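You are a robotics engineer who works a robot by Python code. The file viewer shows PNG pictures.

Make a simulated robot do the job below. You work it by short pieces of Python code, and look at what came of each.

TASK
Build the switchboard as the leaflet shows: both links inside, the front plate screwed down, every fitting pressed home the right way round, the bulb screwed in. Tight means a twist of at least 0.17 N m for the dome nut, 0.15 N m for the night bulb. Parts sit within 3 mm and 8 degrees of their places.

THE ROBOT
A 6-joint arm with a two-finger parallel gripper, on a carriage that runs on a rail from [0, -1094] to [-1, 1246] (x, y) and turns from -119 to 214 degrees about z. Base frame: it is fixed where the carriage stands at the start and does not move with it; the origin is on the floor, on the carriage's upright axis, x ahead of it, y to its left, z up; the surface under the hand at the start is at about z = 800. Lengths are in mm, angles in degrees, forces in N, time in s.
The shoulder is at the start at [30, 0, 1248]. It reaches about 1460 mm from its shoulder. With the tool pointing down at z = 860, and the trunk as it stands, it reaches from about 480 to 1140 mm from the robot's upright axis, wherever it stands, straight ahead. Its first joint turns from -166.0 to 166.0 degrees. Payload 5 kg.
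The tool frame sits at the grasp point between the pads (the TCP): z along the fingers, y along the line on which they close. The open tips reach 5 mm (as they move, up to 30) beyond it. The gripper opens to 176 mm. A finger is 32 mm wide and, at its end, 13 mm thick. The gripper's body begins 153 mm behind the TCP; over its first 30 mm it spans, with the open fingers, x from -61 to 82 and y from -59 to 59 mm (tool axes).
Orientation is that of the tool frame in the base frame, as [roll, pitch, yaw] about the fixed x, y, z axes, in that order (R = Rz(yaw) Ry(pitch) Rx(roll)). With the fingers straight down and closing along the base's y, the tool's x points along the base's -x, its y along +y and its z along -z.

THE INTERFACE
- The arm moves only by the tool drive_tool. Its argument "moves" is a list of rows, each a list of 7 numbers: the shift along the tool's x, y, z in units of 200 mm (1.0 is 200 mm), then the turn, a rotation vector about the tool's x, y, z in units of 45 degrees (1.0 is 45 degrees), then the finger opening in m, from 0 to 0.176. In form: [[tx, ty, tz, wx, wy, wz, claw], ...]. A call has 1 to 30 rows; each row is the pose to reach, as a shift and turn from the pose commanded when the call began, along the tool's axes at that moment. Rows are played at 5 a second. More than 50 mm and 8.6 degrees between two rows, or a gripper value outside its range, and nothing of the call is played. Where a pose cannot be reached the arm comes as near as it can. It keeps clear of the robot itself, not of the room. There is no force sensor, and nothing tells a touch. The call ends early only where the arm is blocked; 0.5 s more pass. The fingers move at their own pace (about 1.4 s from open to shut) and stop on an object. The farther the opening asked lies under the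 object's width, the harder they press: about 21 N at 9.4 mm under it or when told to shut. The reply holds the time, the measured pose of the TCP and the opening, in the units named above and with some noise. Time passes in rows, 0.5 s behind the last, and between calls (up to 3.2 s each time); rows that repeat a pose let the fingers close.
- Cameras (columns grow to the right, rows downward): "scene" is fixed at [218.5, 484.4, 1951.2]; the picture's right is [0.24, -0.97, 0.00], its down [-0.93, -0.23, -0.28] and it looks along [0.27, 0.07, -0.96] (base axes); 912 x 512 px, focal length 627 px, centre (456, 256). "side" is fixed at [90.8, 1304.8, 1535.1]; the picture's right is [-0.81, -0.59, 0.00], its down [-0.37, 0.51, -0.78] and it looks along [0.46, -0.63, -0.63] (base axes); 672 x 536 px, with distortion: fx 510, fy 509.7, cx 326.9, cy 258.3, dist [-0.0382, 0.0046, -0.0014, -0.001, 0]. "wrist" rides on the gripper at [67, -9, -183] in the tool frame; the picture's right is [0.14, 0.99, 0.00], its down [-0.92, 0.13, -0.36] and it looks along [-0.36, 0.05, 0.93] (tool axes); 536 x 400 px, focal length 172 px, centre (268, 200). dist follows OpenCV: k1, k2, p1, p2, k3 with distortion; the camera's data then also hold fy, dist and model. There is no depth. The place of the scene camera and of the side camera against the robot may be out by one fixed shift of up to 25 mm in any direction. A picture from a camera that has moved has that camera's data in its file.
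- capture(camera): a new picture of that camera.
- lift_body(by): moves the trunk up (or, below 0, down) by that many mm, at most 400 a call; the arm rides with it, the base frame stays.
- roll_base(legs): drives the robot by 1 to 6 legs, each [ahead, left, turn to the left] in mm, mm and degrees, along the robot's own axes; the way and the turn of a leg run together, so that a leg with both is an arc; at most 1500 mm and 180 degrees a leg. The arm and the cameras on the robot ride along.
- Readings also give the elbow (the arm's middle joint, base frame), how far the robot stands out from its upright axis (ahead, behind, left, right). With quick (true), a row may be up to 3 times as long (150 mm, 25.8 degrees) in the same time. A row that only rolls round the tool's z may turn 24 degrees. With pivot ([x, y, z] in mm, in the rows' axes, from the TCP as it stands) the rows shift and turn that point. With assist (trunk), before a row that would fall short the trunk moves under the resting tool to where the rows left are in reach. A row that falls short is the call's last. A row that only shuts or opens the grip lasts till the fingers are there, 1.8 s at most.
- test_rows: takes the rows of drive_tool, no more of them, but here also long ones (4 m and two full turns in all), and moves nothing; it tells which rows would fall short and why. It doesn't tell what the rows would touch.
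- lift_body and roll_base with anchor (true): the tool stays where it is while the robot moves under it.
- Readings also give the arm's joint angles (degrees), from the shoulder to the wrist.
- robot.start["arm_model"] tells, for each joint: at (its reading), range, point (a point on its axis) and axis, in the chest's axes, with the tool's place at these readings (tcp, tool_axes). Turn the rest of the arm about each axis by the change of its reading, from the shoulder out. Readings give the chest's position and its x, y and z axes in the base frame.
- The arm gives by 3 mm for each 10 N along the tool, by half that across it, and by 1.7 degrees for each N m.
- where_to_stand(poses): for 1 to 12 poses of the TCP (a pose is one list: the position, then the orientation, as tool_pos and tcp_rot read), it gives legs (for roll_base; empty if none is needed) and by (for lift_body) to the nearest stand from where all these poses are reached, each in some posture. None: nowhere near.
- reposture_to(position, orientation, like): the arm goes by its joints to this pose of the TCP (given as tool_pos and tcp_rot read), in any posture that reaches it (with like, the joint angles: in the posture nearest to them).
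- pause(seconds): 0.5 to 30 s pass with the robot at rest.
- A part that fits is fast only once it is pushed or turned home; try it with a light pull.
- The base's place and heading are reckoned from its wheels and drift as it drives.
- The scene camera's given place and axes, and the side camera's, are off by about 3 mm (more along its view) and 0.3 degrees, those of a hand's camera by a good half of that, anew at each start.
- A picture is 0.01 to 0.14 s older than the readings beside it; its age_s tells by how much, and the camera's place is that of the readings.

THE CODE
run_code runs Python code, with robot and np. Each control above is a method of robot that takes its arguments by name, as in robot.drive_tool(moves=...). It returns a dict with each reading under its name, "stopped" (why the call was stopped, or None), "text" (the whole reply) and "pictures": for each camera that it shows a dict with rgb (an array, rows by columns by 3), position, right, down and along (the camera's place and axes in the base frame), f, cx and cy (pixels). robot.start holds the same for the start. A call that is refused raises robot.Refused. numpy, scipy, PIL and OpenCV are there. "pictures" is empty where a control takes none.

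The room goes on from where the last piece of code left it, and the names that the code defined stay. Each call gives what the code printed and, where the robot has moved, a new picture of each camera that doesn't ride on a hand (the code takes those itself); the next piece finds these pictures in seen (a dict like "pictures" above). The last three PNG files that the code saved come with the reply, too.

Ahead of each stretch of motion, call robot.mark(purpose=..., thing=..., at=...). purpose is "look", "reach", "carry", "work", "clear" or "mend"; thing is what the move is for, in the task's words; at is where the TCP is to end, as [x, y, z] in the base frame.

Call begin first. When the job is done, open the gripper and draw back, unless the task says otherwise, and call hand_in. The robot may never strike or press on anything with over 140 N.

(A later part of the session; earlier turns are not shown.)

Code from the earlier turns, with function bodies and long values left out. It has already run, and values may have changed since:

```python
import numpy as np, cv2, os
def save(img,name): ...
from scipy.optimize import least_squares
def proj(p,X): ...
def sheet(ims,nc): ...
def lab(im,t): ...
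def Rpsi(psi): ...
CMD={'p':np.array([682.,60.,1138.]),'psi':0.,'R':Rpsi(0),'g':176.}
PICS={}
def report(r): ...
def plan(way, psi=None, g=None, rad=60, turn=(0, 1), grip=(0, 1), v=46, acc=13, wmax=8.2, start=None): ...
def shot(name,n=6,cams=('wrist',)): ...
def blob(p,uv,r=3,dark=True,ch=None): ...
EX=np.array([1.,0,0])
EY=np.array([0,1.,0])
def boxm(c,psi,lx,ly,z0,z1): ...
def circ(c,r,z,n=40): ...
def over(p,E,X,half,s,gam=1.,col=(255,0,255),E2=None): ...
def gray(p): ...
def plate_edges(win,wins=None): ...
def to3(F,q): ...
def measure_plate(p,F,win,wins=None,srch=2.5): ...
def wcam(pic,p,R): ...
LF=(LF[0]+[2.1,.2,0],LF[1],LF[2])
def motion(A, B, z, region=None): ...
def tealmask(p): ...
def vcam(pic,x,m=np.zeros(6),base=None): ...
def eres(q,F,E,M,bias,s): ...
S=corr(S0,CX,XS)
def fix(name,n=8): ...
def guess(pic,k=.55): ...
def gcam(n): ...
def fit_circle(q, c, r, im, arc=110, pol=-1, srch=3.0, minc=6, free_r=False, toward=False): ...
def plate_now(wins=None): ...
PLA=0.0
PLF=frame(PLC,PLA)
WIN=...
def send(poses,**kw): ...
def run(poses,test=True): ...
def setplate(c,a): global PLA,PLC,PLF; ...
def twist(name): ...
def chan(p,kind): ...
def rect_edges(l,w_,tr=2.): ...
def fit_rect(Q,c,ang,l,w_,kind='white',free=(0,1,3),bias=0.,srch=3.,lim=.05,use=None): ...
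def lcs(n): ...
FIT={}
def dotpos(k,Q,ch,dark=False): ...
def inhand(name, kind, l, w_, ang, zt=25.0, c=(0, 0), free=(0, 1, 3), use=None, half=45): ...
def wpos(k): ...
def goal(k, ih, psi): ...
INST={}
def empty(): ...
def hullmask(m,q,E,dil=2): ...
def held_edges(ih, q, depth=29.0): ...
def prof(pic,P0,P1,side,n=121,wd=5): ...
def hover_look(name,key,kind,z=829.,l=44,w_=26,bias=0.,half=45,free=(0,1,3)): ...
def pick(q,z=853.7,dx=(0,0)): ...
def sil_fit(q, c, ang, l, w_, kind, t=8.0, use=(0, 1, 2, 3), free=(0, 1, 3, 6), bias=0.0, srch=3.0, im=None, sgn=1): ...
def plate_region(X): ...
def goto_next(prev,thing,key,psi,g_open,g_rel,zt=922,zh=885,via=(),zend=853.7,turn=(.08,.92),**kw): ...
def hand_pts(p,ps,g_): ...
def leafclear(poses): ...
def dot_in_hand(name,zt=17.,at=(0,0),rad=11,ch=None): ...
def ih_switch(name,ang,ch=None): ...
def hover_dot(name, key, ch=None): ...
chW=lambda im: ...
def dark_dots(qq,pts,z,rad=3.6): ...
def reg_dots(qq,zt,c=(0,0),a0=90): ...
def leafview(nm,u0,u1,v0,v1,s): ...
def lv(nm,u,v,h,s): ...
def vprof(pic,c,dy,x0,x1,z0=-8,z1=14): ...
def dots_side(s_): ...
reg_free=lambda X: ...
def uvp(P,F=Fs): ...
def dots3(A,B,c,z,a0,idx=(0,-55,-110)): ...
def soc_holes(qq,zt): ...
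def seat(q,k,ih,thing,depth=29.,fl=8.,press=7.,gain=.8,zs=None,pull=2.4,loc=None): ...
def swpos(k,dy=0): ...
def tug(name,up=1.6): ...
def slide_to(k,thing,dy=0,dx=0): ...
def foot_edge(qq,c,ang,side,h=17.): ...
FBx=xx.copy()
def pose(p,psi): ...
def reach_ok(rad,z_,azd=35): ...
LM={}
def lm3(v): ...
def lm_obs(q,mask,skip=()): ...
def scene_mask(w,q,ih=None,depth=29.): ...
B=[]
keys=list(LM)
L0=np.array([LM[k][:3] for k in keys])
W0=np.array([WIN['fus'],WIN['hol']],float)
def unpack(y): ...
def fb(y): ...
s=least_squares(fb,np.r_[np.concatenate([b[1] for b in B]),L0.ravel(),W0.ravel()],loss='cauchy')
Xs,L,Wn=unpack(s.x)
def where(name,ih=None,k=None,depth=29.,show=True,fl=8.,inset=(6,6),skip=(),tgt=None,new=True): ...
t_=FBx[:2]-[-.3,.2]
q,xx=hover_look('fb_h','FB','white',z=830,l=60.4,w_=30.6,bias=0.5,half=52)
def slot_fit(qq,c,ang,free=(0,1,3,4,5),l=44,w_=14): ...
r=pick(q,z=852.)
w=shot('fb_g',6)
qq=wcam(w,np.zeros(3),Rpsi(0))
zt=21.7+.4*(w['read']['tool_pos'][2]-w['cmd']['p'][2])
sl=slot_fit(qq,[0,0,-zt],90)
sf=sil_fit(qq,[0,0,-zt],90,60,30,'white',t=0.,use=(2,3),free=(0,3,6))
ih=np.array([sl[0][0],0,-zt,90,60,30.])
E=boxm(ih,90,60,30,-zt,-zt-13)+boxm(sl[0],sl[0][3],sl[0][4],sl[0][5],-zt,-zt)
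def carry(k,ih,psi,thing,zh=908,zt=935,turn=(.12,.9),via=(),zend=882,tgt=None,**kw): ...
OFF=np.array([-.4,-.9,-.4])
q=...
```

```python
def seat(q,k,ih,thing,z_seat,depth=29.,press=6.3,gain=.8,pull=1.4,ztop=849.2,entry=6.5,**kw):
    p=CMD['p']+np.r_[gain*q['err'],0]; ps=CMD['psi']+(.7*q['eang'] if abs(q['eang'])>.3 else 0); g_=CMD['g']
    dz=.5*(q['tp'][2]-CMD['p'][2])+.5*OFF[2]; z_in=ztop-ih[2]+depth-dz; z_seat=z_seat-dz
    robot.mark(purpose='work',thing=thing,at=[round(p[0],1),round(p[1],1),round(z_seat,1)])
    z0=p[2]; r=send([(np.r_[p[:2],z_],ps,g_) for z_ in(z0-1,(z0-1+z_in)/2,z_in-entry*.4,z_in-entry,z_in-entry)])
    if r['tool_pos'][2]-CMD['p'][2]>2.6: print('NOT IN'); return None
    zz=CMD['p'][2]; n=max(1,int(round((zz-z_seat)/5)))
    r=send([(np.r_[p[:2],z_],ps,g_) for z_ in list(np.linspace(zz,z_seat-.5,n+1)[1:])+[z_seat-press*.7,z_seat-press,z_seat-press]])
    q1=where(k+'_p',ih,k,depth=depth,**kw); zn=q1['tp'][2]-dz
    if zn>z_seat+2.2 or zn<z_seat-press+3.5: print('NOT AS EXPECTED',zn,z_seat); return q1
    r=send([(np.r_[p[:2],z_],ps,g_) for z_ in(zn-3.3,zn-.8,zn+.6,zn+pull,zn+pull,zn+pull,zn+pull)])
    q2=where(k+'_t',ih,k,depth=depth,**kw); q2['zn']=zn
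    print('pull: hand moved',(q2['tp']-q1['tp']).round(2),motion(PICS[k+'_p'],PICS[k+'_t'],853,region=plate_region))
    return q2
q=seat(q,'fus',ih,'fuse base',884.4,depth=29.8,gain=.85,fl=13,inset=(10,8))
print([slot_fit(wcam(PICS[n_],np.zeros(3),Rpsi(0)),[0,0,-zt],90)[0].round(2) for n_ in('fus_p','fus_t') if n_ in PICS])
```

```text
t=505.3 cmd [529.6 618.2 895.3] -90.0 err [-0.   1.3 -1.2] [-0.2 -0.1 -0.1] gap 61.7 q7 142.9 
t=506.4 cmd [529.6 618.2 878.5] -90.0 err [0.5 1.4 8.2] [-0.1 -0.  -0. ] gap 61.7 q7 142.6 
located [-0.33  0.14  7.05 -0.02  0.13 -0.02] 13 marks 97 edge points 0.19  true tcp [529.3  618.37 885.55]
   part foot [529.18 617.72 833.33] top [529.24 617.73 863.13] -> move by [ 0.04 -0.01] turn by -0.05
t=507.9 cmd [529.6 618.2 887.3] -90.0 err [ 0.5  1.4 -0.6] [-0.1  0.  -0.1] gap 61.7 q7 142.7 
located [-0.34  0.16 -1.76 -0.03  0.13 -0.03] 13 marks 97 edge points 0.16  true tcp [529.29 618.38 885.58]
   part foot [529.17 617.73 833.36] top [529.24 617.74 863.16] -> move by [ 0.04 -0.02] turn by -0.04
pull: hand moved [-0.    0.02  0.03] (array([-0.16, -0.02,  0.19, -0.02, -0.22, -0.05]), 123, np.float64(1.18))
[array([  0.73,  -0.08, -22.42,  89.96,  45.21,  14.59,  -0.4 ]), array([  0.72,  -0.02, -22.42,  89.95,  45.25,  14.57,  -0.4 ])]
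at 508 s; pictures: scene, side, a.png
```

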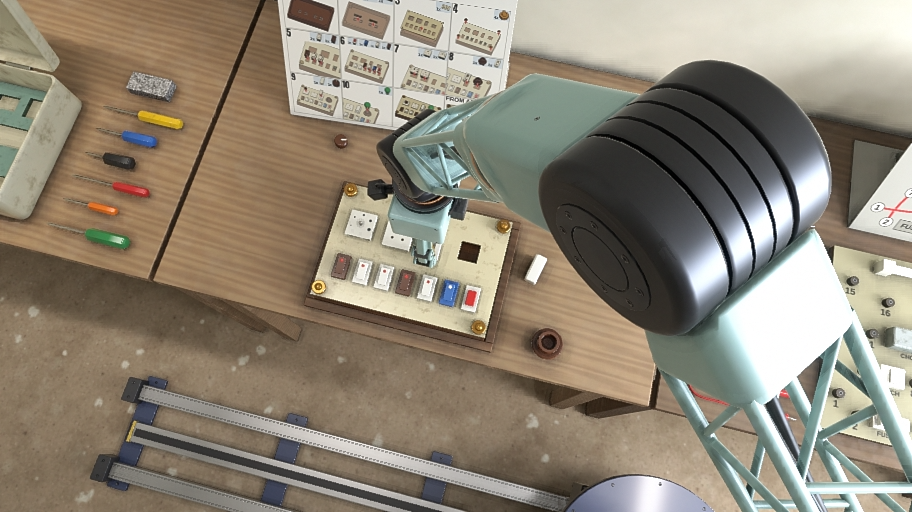

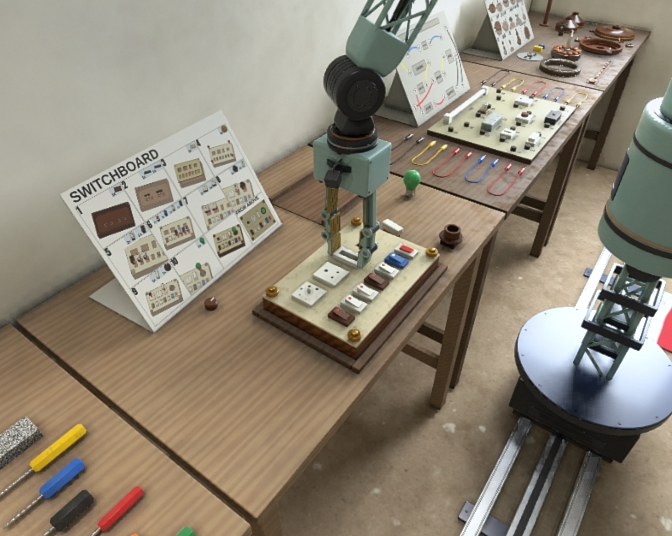

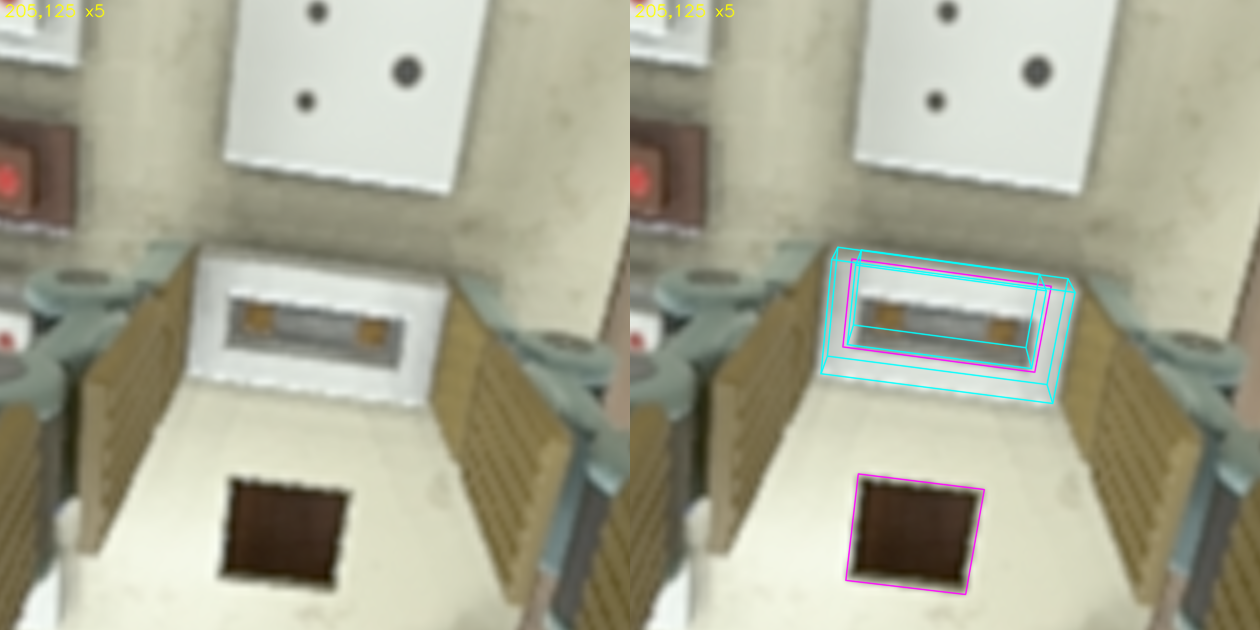

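```python
INST['fus']=(60,30,14)
OFF=np.array([-.3,0.,-.3])
p=CMD['p'].copy()
robot.mark(purpose='clear',thing='fuse base',at=[529.6,618,925])
r=send([(np.r_[p[:2],q['zn']],-90,0),(np.r_[p[:2],q['zn']],-90,70)])
t_=np.array([405.7,374.5])-OFF[:2]
robot.mark(purpose='reach',thing='lamp holder',at=[round(t_[0],1),round(t_[1],1),857.8])
r=run(plan([[p[0],p[1],925],[t_[0],t_[1],925],[t_[0],t_[1],890]],psi=-90.7,g=51,rad=45,grip=(.2,.7)))
w=shot('hol_h0',5); x=guess(w); q=vcam(w,x)
o=fit_circle(q,[405.7,374.5,843],13.2,q['rgb'][...,1],arc=180,pol=1,free_r=True,srch=4); print(o); q['d']=o[0][:2]-q['tp'][:2]; q['da']=0; print(q['d'])
E=circ(o[0],o[1],843)+circ(o[0],19,843)+circ(o[0],28,823)
save(np.hstack([over(q,[],o[0],45,7,.6),over(q,E,o[0],45,7,.6)]),'a.png')
sd=fix('side',8); E=boxm(wpos('fus'),0,60,30,849.2,863.2)
save(np.hstack([over(sd,[],wpos('fus'),26,12,.8),over(sd,E,wpos('fus'),26,12,.8)]),'b.png')
```

```text
t=508.6 cmd [529.6 618.2 885.9] -90.0 err [0.6 1.4 1. ] [-0.1  0.  -0.1] gap 69.6 q7 142.7 
t=511.3 cmd [406.  374.5 890. ] -90.7 err [-1.4 -0.8 -0.8] [ 0.1 -0.1 -0. ] gap 50.8 q7 138.3 
(array([405.86314904, 376.03970099, 843.        ]), np.float64(13.313541661408419), 73, np.float64(0.231694663227652))
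[0.63314904 1.97970099]
at 511 s; pictures: scene, side, a.png, b.png
```

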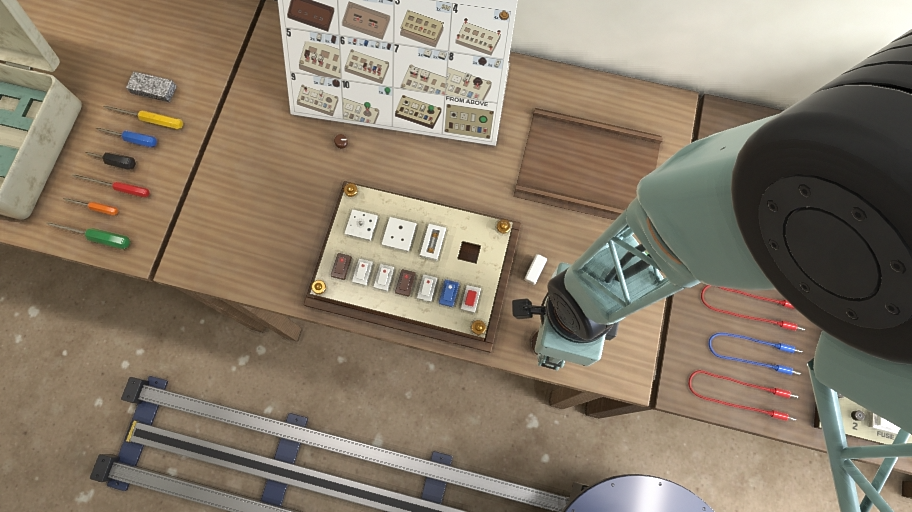

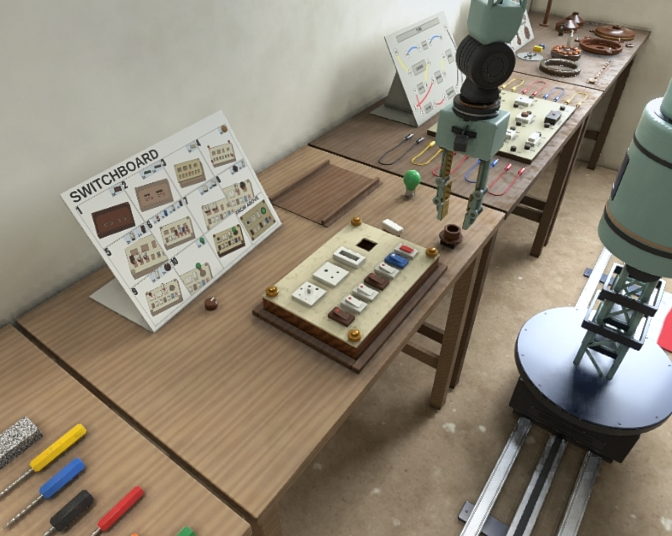

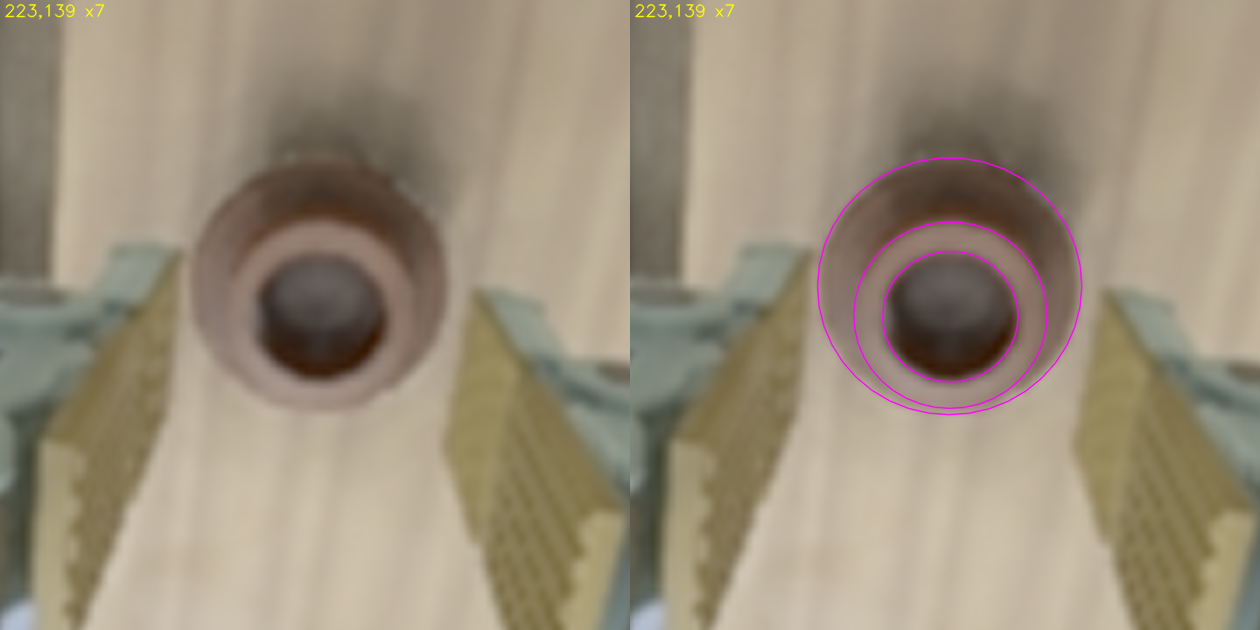

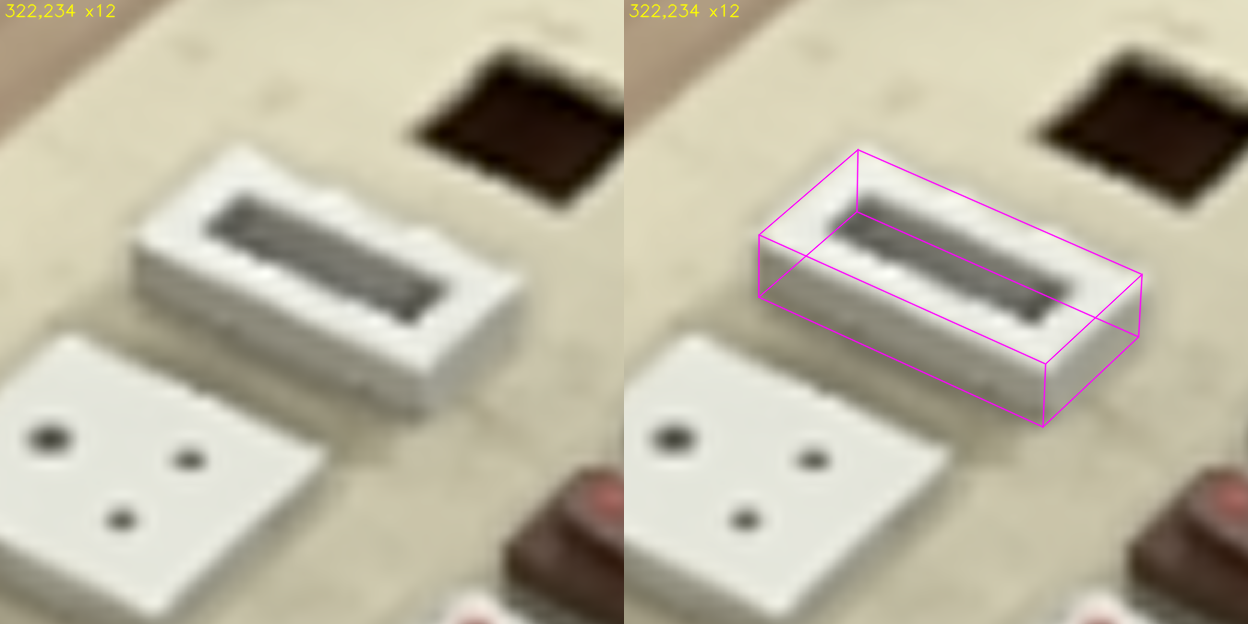

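```python
r=pick(q,z=858.)
w=shot('hol_g',6); qq=wcam(w,np.zeros(3),Rpsi(0)); zt=14.7+.4*(w['read']['tool_pos'][2]-w['cmd']['p'][2])
def ring(name,zt):
    qq=wcam(PICS[name],np.zeros(3),Rpsi(0)); o=fit_circle(qq,[0,0,-zt],13.2,qq['rgb'][...,1],arc=180,pol=1,free_r=True,srch=3); return o[0].round(2),round(o[1],2),o[2],round(o[3],2)
o=ring('hol_g',zt); print(zt,o)
ih=np.array([o[0][0],0,-zt,90,54,54.])
E=circ(o[0],o[1],-zt)+circ(o[0],19,-zt)+circ(o[0],27,-zt-20)
save(np.hstack([over(qq,[],ih[:3],39,8,.6),over(qq,E,ih[:3],39,8,.6)]),'b.png')
OFF=np.array([-.3,.1,-.4])
if abs(r['finger_gap']-38)<2.5 and abs(ih[0])<2.5:
    q=carry('hol',ih,-90.05,'lamp holder',zh=912,zt=942,zend=889,depth=42.8,fl=25,inset=(20,20)); print(ring('hol_h',zt))
    sd=fix('side',10); Rw=q['tR']@Rpsi(0).T; ct=q['tp']+Rw@ih[:3]
    E=circ(ct,19,ct[2])+circ(ct,27,ct[2]-20)+circ(ct,27,ct[2]-25)+boxm(ct,0,34,34,ct[2]-25,ct[2]-42.8)
    save(np.hstack([over(sd,[],ct-[0,0,28],24,13,.55),over(sd,boxm(wpos('hol'),0,36.4,36.4,849.2,849.2),ct-[0,0,28],24,13,.55,E2=E)]),'c.png')
```

```text
t=512.6 cmd [406.6 376.5 858. ] -90.7 err [-0.6  0.7  0.9] [-0.1  0.1 -0.3] gap 50.8 q7 138.9 
t=513.6 cmd [406.6 376.5 858. ] -90.7 err [-0.3  0.6  1. ] [-0.1  0.1 -0.3] gap 37.9 q7 138.8 
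15.1 (array([  0.75,   0.03, -15.1 ]), np.float64(13.46), 73, np.float64(0.18))
t=516.2 cmd [529.5 550.3 912. ] -90.0 err [-0.5  1.3 -0.7] [-0.    0.2   0.25] gap 37.9 q7 139.1 
located [ 0.2  -1.   -0.42  0.03  0.27  0.17] 6 marks 78 edge points 0.15  true tcp [529.68 549.26 911.58]
   part foot [529.4  548.54 853.68] top [529.61 548.52 896.48] -> move by [-0.22  1.07] turn by -0.19
(array([  0.88,  -0.07, -15.1 ]), np.float64(13.3), 73, np.float64(0.36))
at 516 s; pictures: scene, side, b.png, a.png, c.png
```

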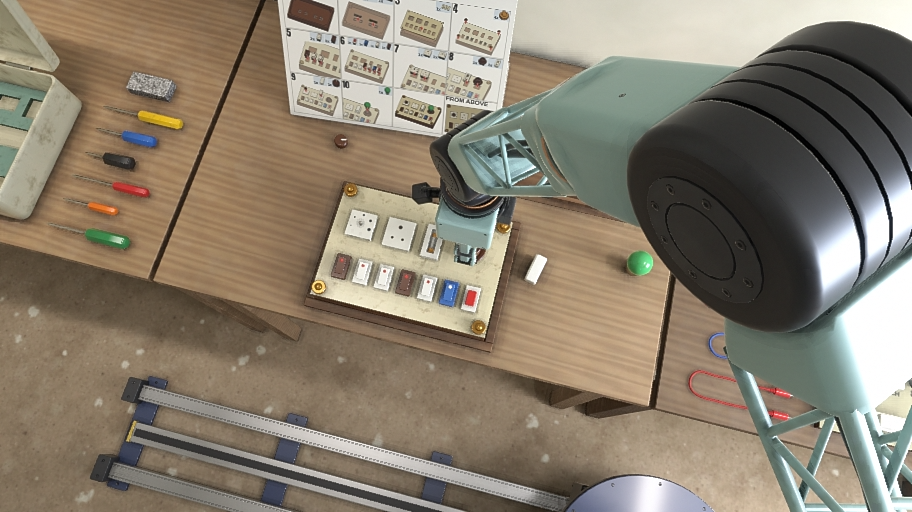

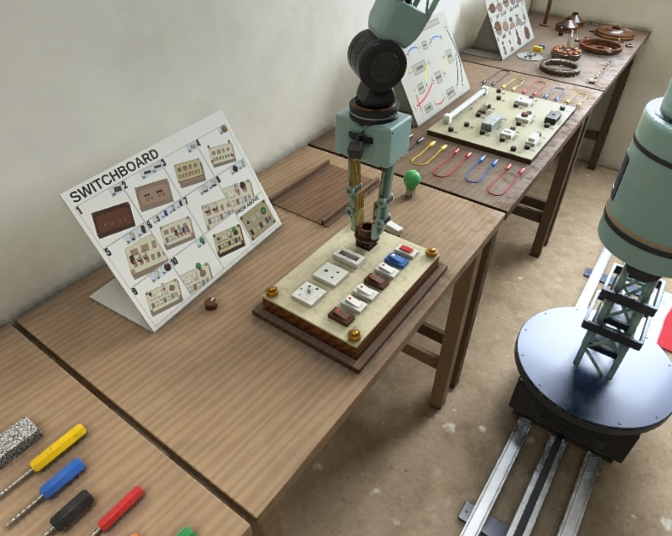

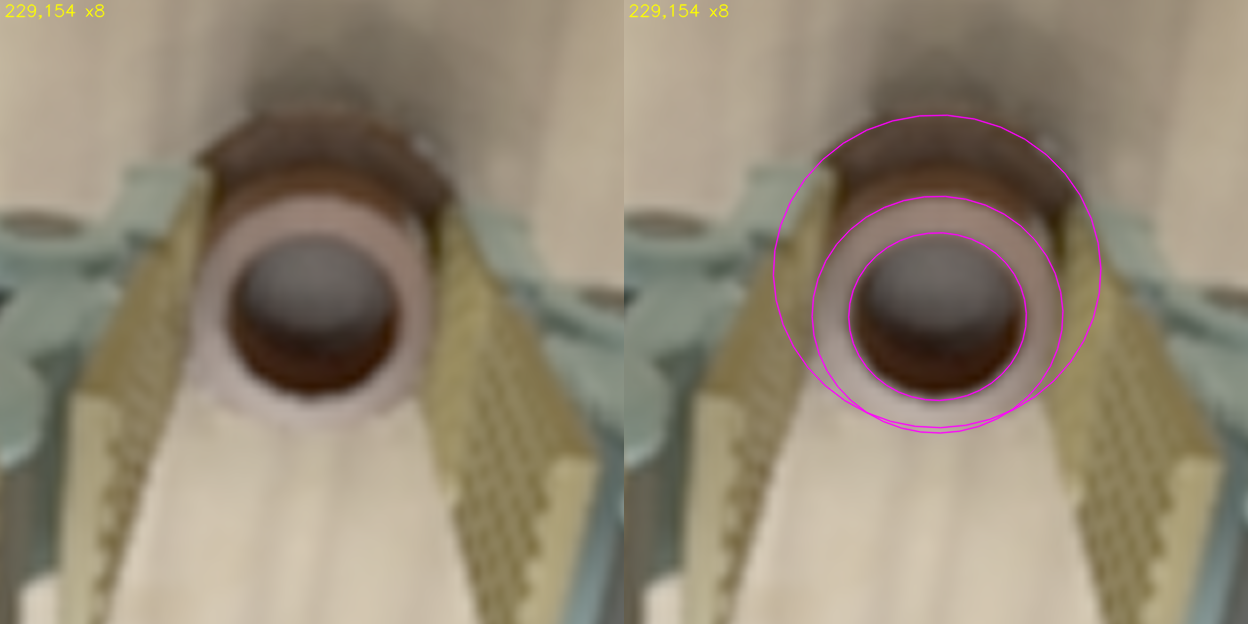

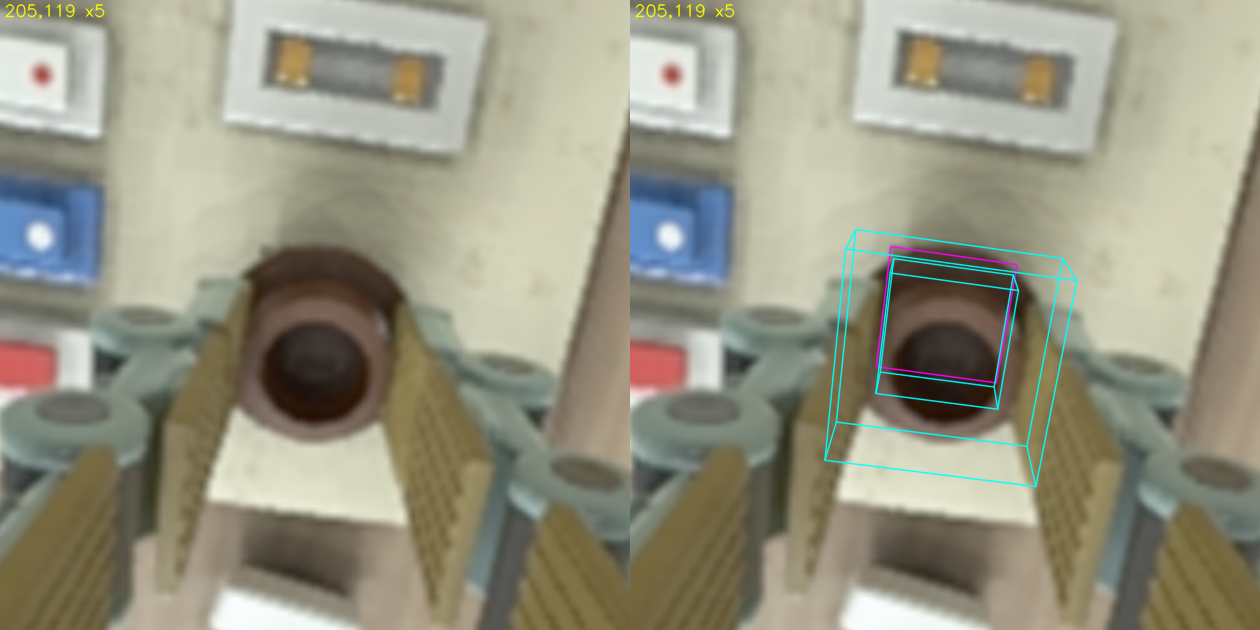

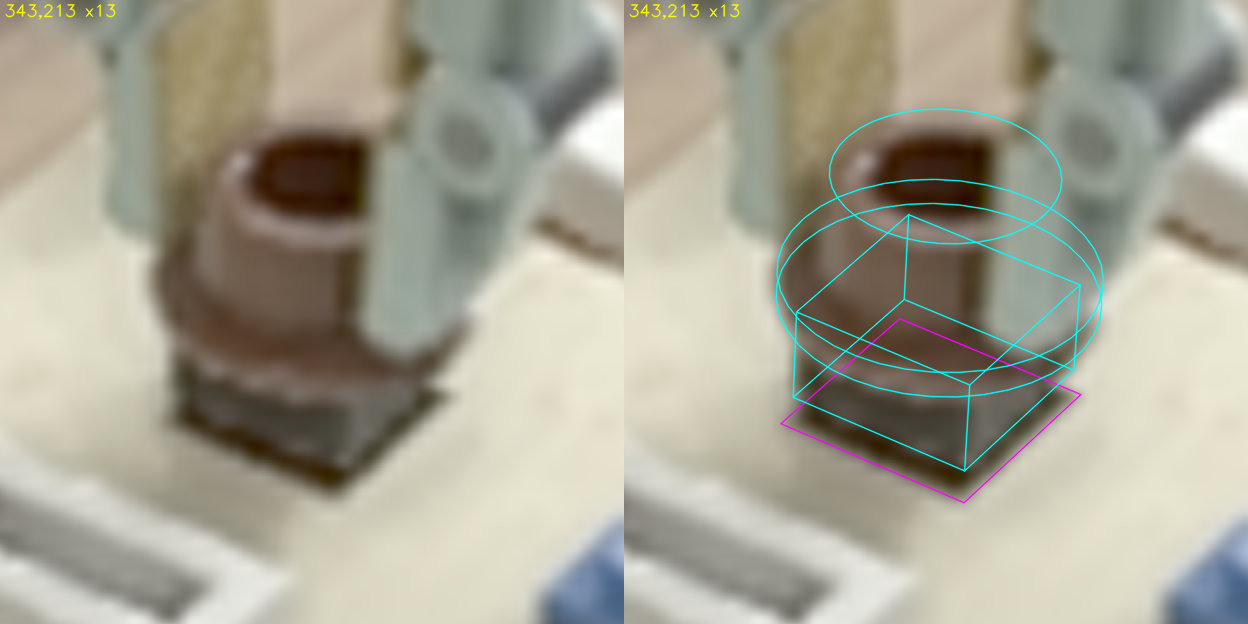

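```python
q['err']=q['err']+[0,.1]
q=seat(q,'hol',ih,'lamp holder',889.8,depth=42.8,gain=.85,fl=25,inset=(20,20))
print([ring(n_,zt) for n_ in('hol_p','hol_t') if n_ in PICS])
sd=fix('side',10); Rw=q['tR']@Rpsi(0).T; ct=q['tp']+Rw@ih[:3]
E=circ(ct,19,ct[2])+circ(ct,27,849.2)
save(np.hstack([over(sd,[],ct-[0,0,15],24,13,.55),over(sd,E,ct-[0,0,15],24,13,.55)]),'c.png')
```

```text
t=517.4 cmd [529.3 551.2 901. ] -90.0 err [-0.1  1.3  0.3] [-0.1   0.3   0.25] gap 37.9 q7 139.1 
t=518.4 cmd [529.3 551.2 883.9] -90.0 err [-0.2  1.4  5.5] [0.1  0.1  0.25] gap 37.9 q7 139.1 
located [-0.13 -0.52  4.94  0.09  0.21  0.22] 6 marks 88 edge points 0.12  true tcp [529.16 550.73 888.85]
   part foot [528.95 550.07 830.95] top [529.11 550.01 873.75] -> move by [ 0.23 -0.46] turn by -0.24
t=519.9 cmd [529.3 551.2 890.7] -90.0 err [-0.2  1.5 -1.3] [-0.2   0.1   0.35] gap 37.9 q7 139.5 
located [-0.15 -0.41 -1.84 -0.15  0.19  0.22] 6 marks 87 edge points 0.11  true tcp [529.14 550.84 888.82]
   part foot [528.95 549.94 830.92] top [529.09 550.05 873.72] -> move by [ 0.23 -0.33] turn by -0.24
pull: hand moved [-0.02  0.1  -0.04] (array([-0.01,  0.13,  0.02, -0.3 , -0.01, -0.01]), 113, np.float64(1.53))
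[(array([  1.04,  -0.02, -15.1 ]), np.float64(13.33), 73, np.float64(0.41)), (array([  1.07,  -0.02, -15.1 ]), np.float64(13.36), 73, np.float64(0.3))]
at 520 s; pictures: scene, side, a.png, c.png
```

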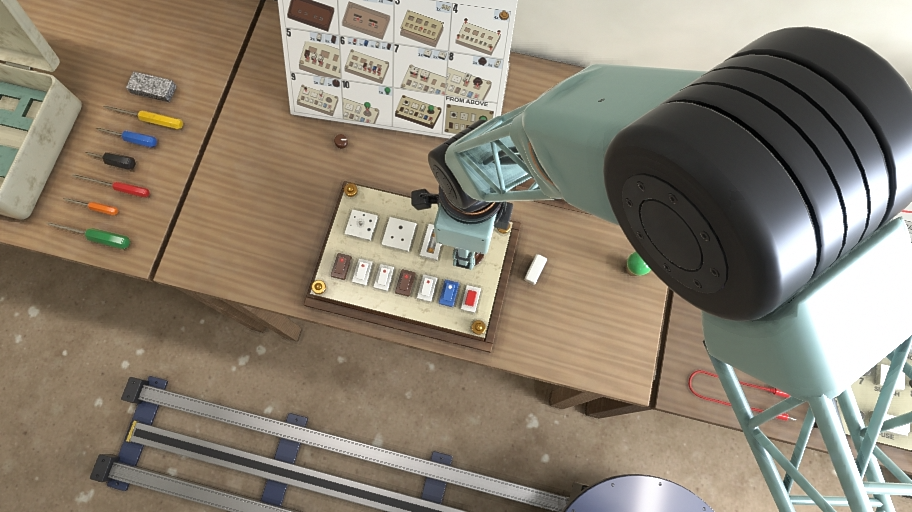

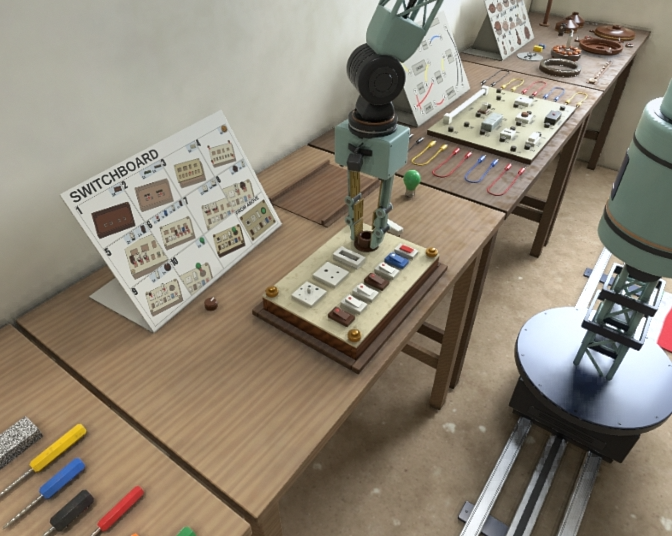

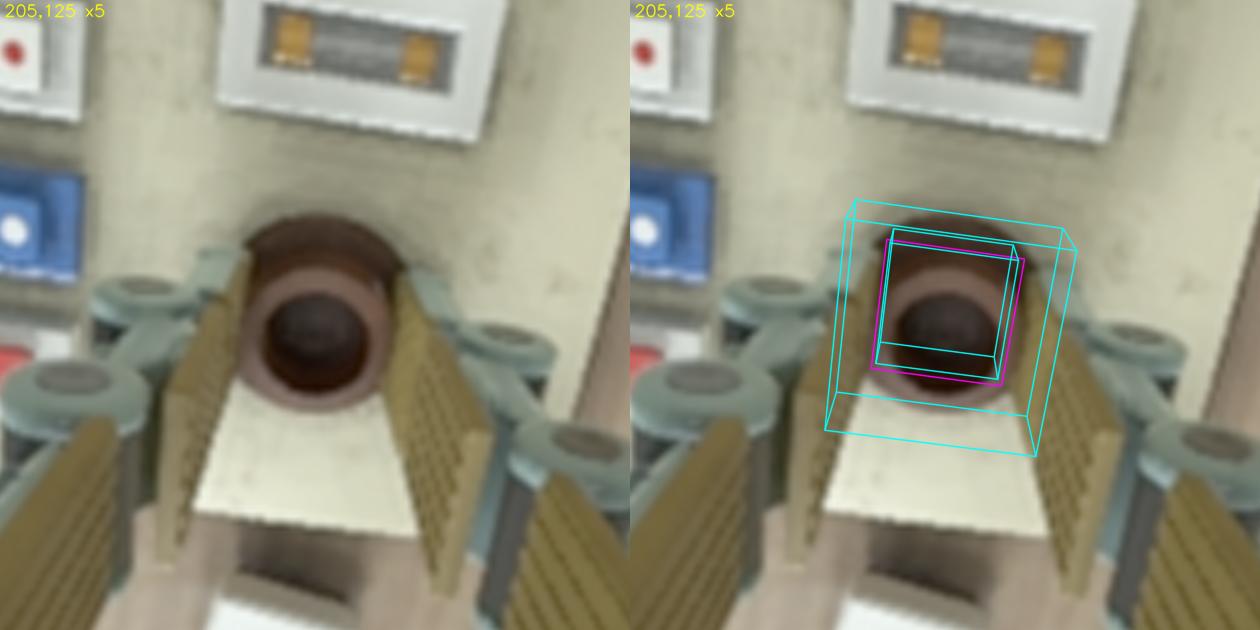

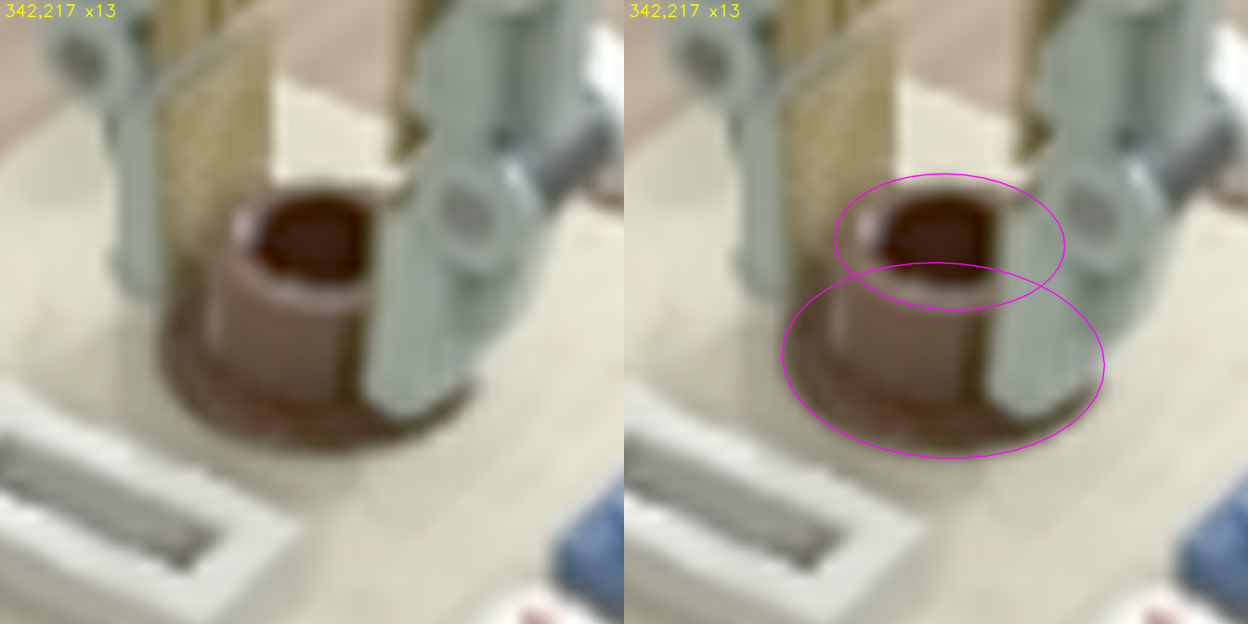

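```python
INST['hol']=(54,54,25); HZN=q['zn']; HOLC=ct.copy(); print(HOLC)
def best_views(u,v,n=4):
    best=[]
    for nm,pc in PICS.items():
        if pc.get('cam')!='wrist': continue
        qq=gcam(nm); X=LF[0]+u*LF[1]+v*LF[2]; uv=proj(qq,[X,X+LF[1],X+LF[2]])
        if (X-qq['position'])@qq['along']>20 and 8<uv[0,0]<528 and 8<uv[0,1]<262+uv[0,0]*.09 and tealmask(pc)[int(uv[0,1]),int(uv[0,0])]: best.append((round(np.linalg.svd(uv[1:]-uv[0])[1].min(),2),nm))
    best.sort(key=lambda b:-b[0]); print((u,v),best[:n]); return [b[1] for b in best[:n]]
def lv2(nm,u,v,h,s,gam=.6):
    im=leafview(nm,u-h,u+h,v-h,v+h,s); lo,hi=np.percentile(im,.2),np.percentile(im,99.5); return np.clip((im-lo)/(hi-lo),0,1)**gam*255
ims=[]
for (u,v,h) in((98,85,10),(328,55,10),(235,67,10),(35,58,25)):
    nms=best_views(u,v,3)
    for nm in nms: ims.append(lab(np.ascontiguousarray(lv2(nm,u,v,h,150/h).astype(np.uint8)),nm))
    for _ in range(3-len(nms)): ims.append(np.zeros((300,300,3),np.uint8))
    ims.append(lv2(S,u,v,h,150/h))
save(sheet([np.clip(i_,0,255).astype(np.uint8) for i_ in ims],4),'a.png')
```

```text
[529.09406941 550.04957182 873.71776618]
(98, 85) [(np.float64(1.18), 'n3_s3'), (np.float64(1.17), 'n3_s2'), (np.float64(1.17), 'n3_s5')]
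(328, 55) [(np.float64(1.06), 'ind_g'), (np.float64(0.96), 'lb_g'), (np.float64(0.88), 'n1_t5')]
(235, 67) [(np.float64(1.06), 'ind_g'), (np.float64(0.95), 'br2_g'), (np.float64(0.94), 'fus_p')]
(35, 58) [(np.float64(0.95), 'reg_f0'), (np.float64(0.87), 'reg_h'), (np.float64(0.87), 'reg_h2')]
at 520 s; pictures: a.png
```

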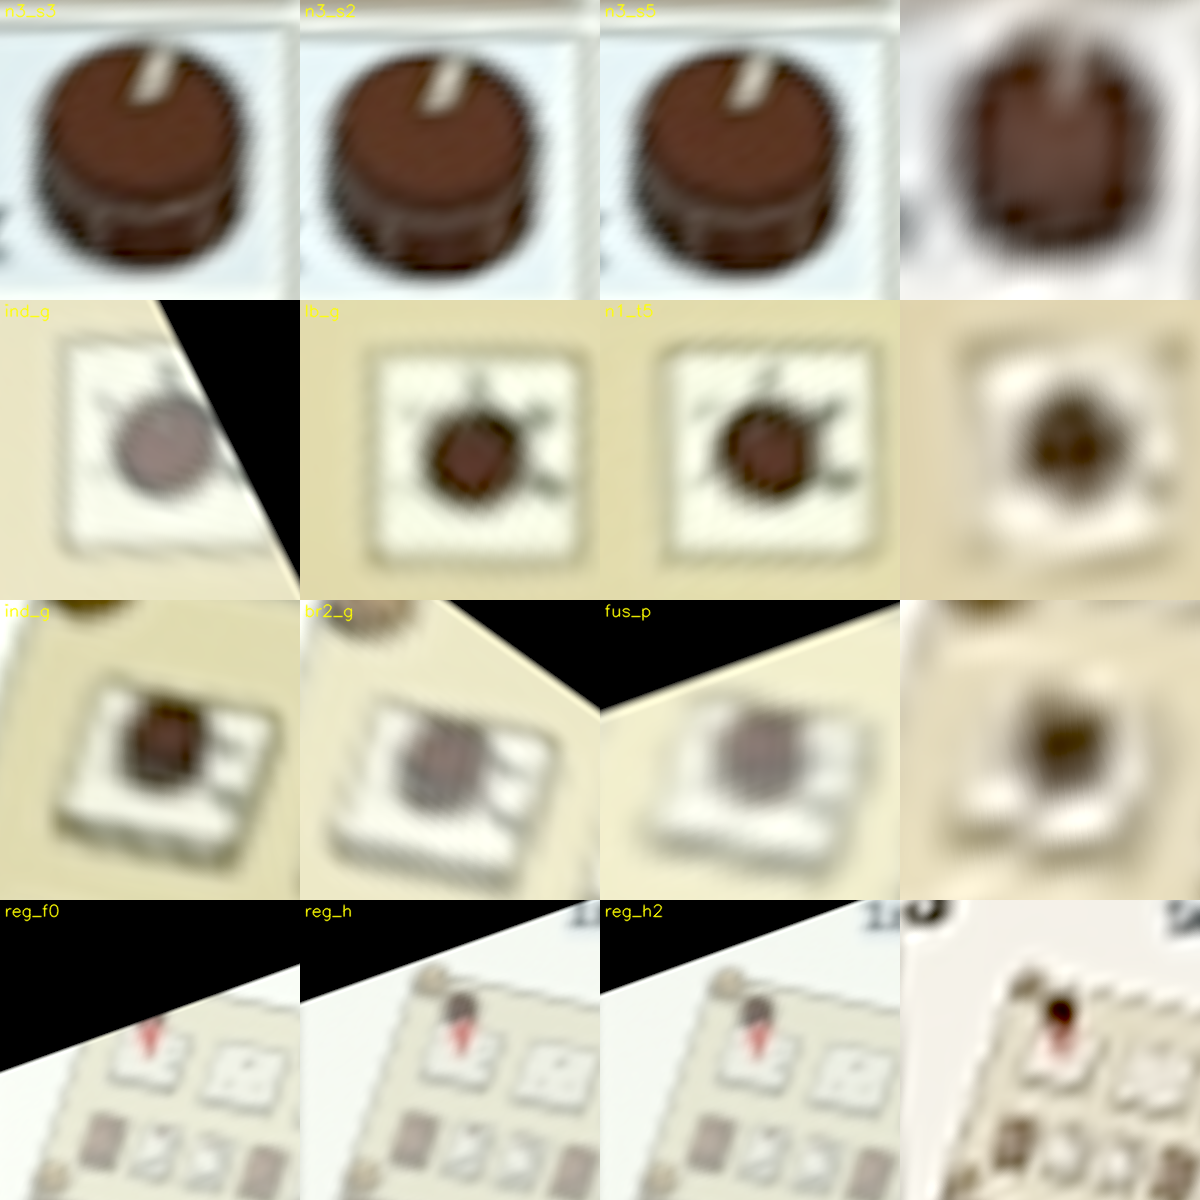

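```python
import inspect
sc=fix('scene',4); sd=fix('side',4)
from PIL import Image
Image.fromarray(np.clip(sc['rgb'],0,255).astype(np.uint8)).resize((1824,1024),Image.LANCZOS).save('a.png')
Image.fromarray(np.clip(sd['rgb'],0,255).astype(np.uint8)).resize((1344,1072),Image.LANCZOS).save('b.png')
print(FIT.keys()); print({k:np.round(v,1) for k,v in FIT.items()})
```

```text
dict_keys(['W3', 'Br2', 'W1', 'Br1', 'W2', 'BLU', 'IND', 'SOC', 'REG', 'FB', 'FC'])
{'W3': array([ 774.5, 1030.5,  828.3, -112.5,   47.6,   26.1]), 'Br2': array([656.4, 937. , 828.1,  46.8,  46. ,  23.8]), 'W1': array([ 475. , 1057.1,  829. , -127. ,   46.6,   25.3]), 'Br1': array([511.7, 921.2, 829.1, 129.4,  44. ,  23.8]), 'W2': array([434.8, 947.4, 828.6, -91.5,  45.9,  26.1]), 'BLU': array([399. , 882.5, 827.8,  69.4,  45.1,  26.2]), 'IND': array([658.4, 785.5, 829.4,  90.9,  44.5,  26. ]), 'SOC': array([ 396.1, 1027.1,  828.5,   15.1,   54.5,   52.5]), 'REG': array([638.2, 859. , 829. ,  66.5,  49. ,  48.7]), 'FB': array([419.8, 215.4, 830. ,  35.9,  60.8,  31.1]), 'FC': array([536. , 424. , 825.6, -12.4,  53. ,  22.1])}
at 520 s; pictures: a.png, b.png
```

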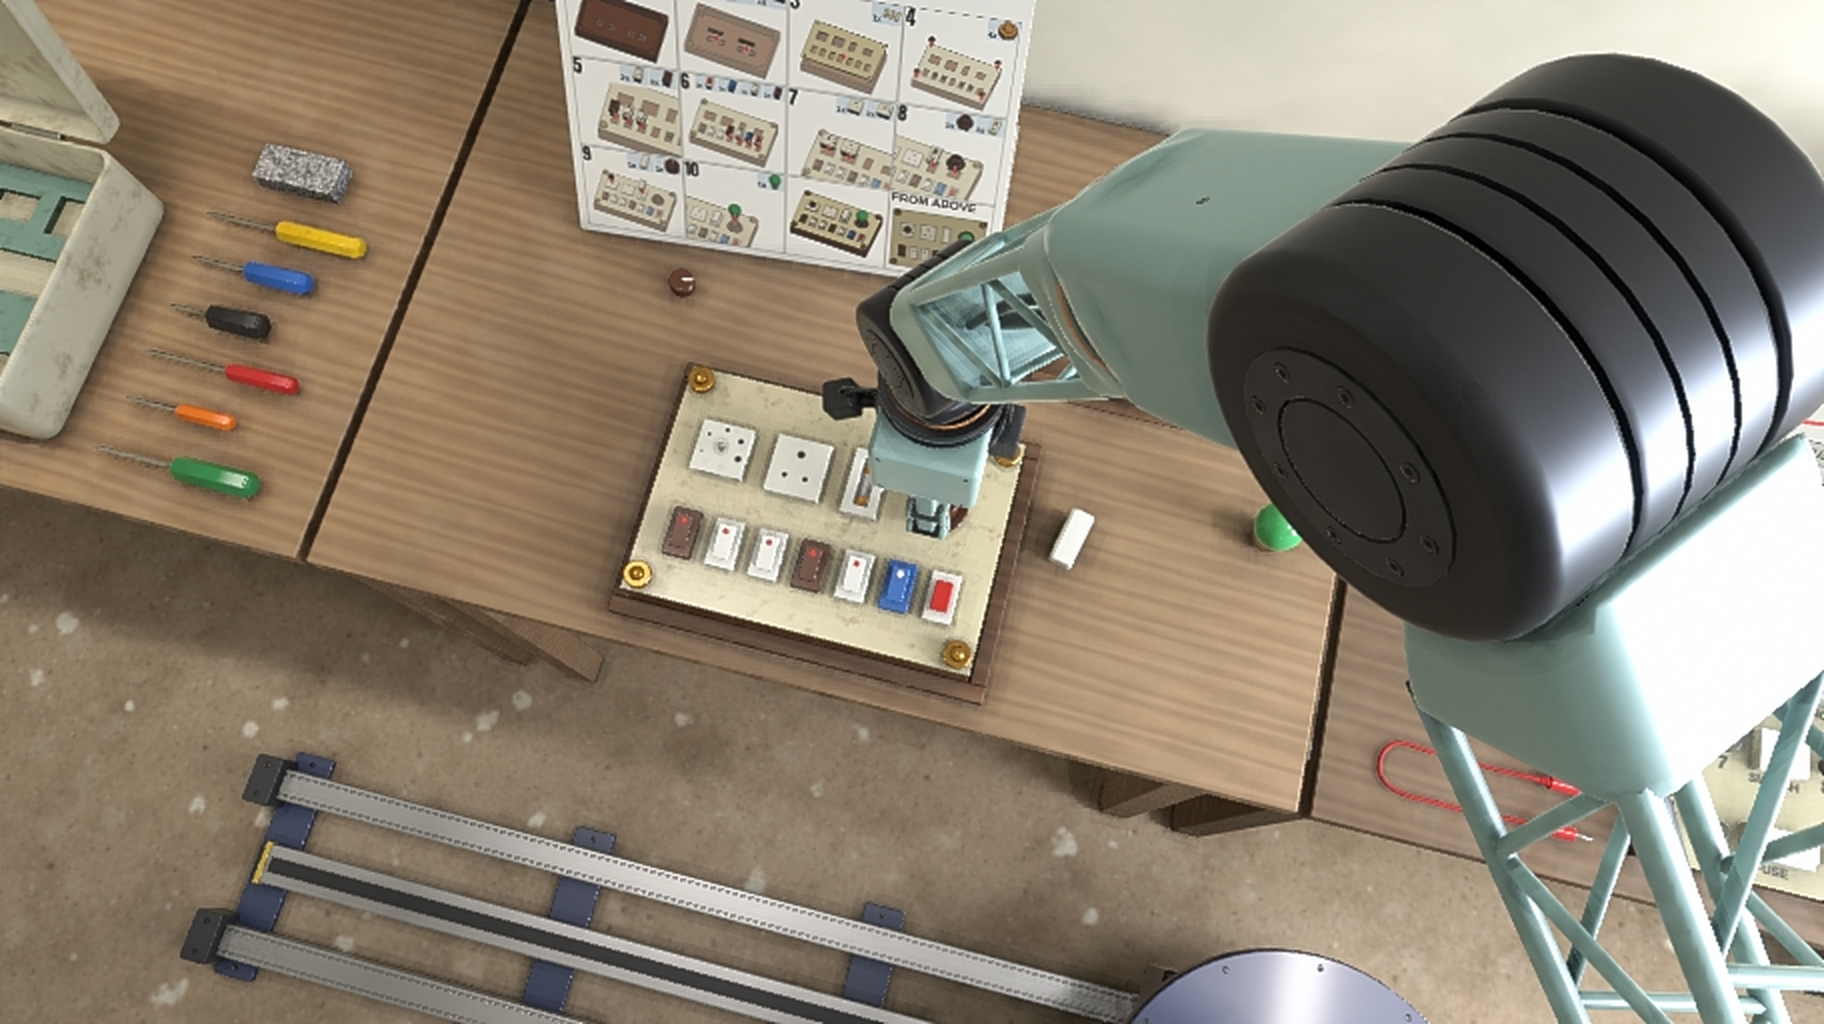

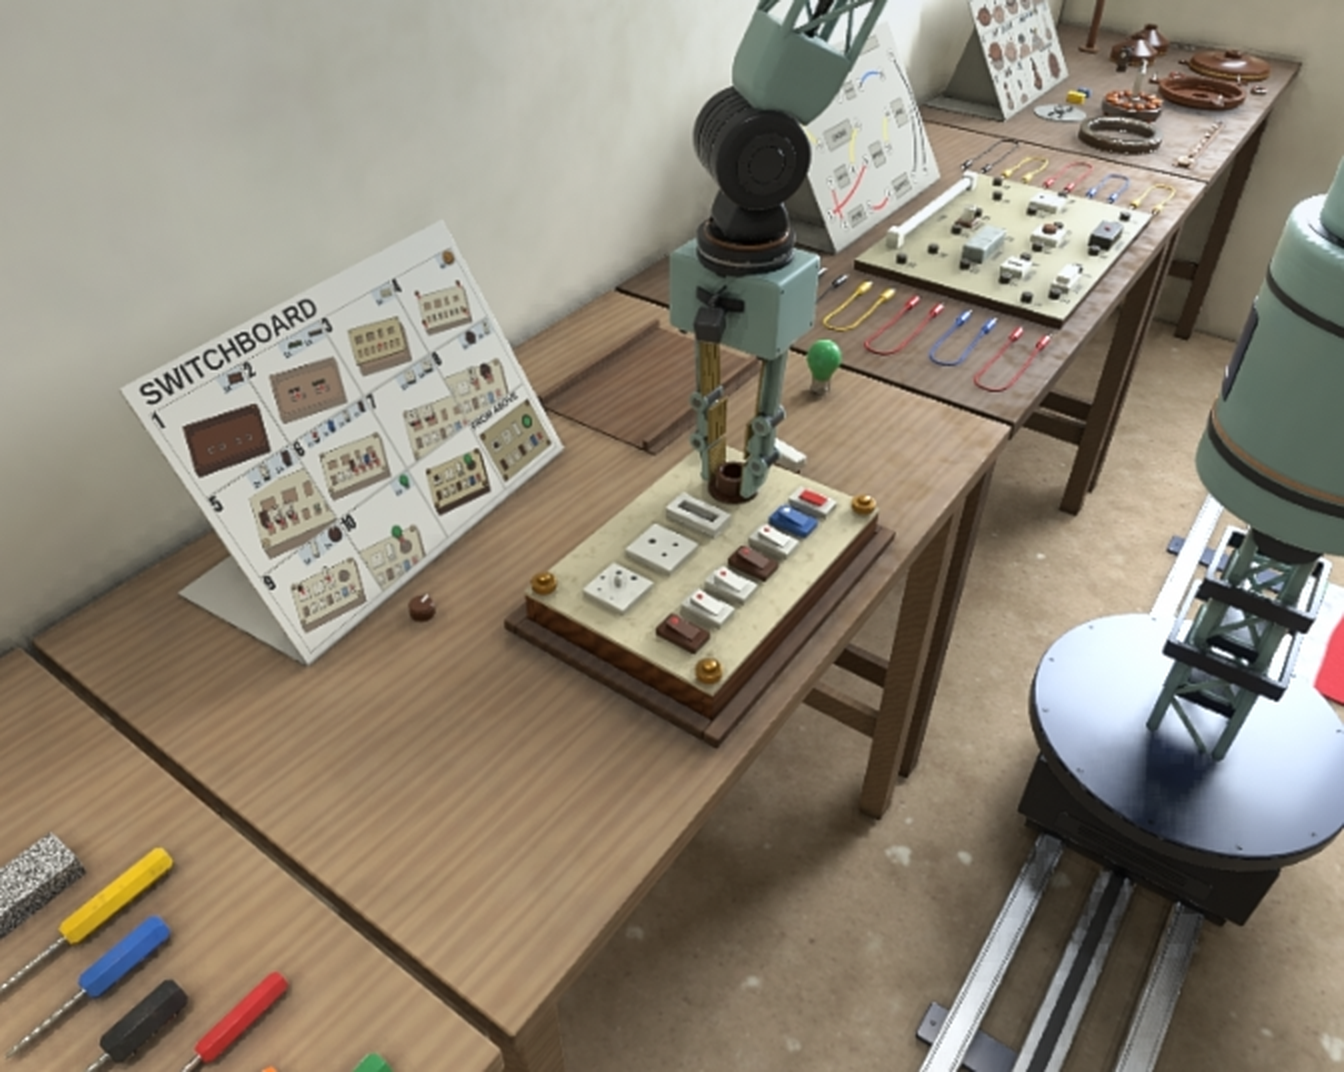

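```python
KN=np.array([698,853,817.])
names=[]
for n,p in PICS.items():
    if 'cmd' not in p or p['rgb'].shape[1]!=536: continue
    try: q=gcam(n)
    except Exception as e: continue
    d=KN-q['position']; dep=d@q['along']
    if dep<=0: continue
    uv=proj(q,KN)[0]
    if 15<uv[0]<520 and 15<uv[1]<385: names.append((np.linalg.norm(d).round(0),n,uv.round(0),p['cmd']['p'].round(0),round(p['cmd']['psi']),'x' in p))
names.sort(key=lambda t:t[0])
for t in names[:24]: print(t)
ims=[over(gcam(t[1]),[],KN,20,7,.7) for t in names[:12]]
save(np.vstack([np.hstack(ims[i:i+4]) for i in (0,4,8)]),'a.png')
save(np.hstack([over(sc,[],KN,16,16,.8),over(sd,[],KN,16,16,.8)]),'b.png')
```

```text
(np.float64(235.0), 'br2_g', array([201., 151.]), array([656., 938., 854.]), 49, False)
(np.float64(254.0), 'reg_g', array([275., 227.]), array([638., 860., 854.]), -24, False)
(np.float64(258.0), 'n3_d', array([279.,  84.]), array([591., 792., 883.]), 208, True)
(np.float64(259.0), 'ind_g', array([233., 227.]), array([658., 786., 854.]), 92, False)
(np.float64(262.0), 'n3_s3', array([336., 116.]), array([591., 792., 883.]), -114, True)
(np.float64(263.0), 'n3_s2', array([336., 115.]), array([591., 792., 883.]), -114, True)
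(np.float64(263.0), 'n3_s5', array([336., 116.]), array([591., 792., 883.]), -114, True)
(np.float64(264.0), 'n3_s4', array([336., 115.]), array([591., 792., 883.]), -114, True)
(np.float64(264.0), 'br2_h', array([209., 152.]), array([657., 938., 885.]), 45, False)
(np.float64(266.0), 'n3_p', array([279.,  85.]), array([590., 791., 895.]), 208, True)
(np.float64(267.0), 'n3_s1', array([334., 116.]), array([591., 792., 883.]), -114, True)
(np.float64(273.0), 'n3_c6', array([185., 148.]), array([591., 792., 883.]), 134, True)
(np.float64(282.0), 'n3_s9', array([353., 169.]), array([591., 792., 883.]), -78, True)
(np.float64(285.0), 'lb_g', array([305., 271.]), array([691., 717., 836.]), 55, True)
(np.float64(286.0), 'ind_h', array([238., 218.]), array([658., 786., 885.]), 91, False)
(np.float64(294.0), 'n3_s8', array([344., 204.]), array([591., 792., 883.]), -52, True)
(np.float64(296.0), 'n3_s6', array([341., 211.]), array([591., 792., 883.]), -46, True)
(np.float64(296.0), 'n3_s7', array([342., 209.]), array([591., 792., 883.]), -48, True)
(np.float64(300.0), 'reg_p3', array([408., 128.]), array([529., 755., 868.]), -90, False)
(np.float64(302.0), 'reg_p2', array([407., 125.]), array([529., 755., 873.]), -90, True)
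(np.float64(303.0), 'reg_f1', array([407., 128.]), array([529., 755., 868.]), -90, False)
(np.float64(304.0), 'reg_p4', array([407., 128.]), array([529., 755., 874.]), -90, False)
(np.float64(304.0), 'reg_p5', array([406., 128.]), array([529., 755., 876.]), -90, False)
(np.float64(306.0), 'reg_t3', array([404., 128.]), array([529., 755., 882.]), -90, False)
at 520 s; pictures: a.png, b.png
```

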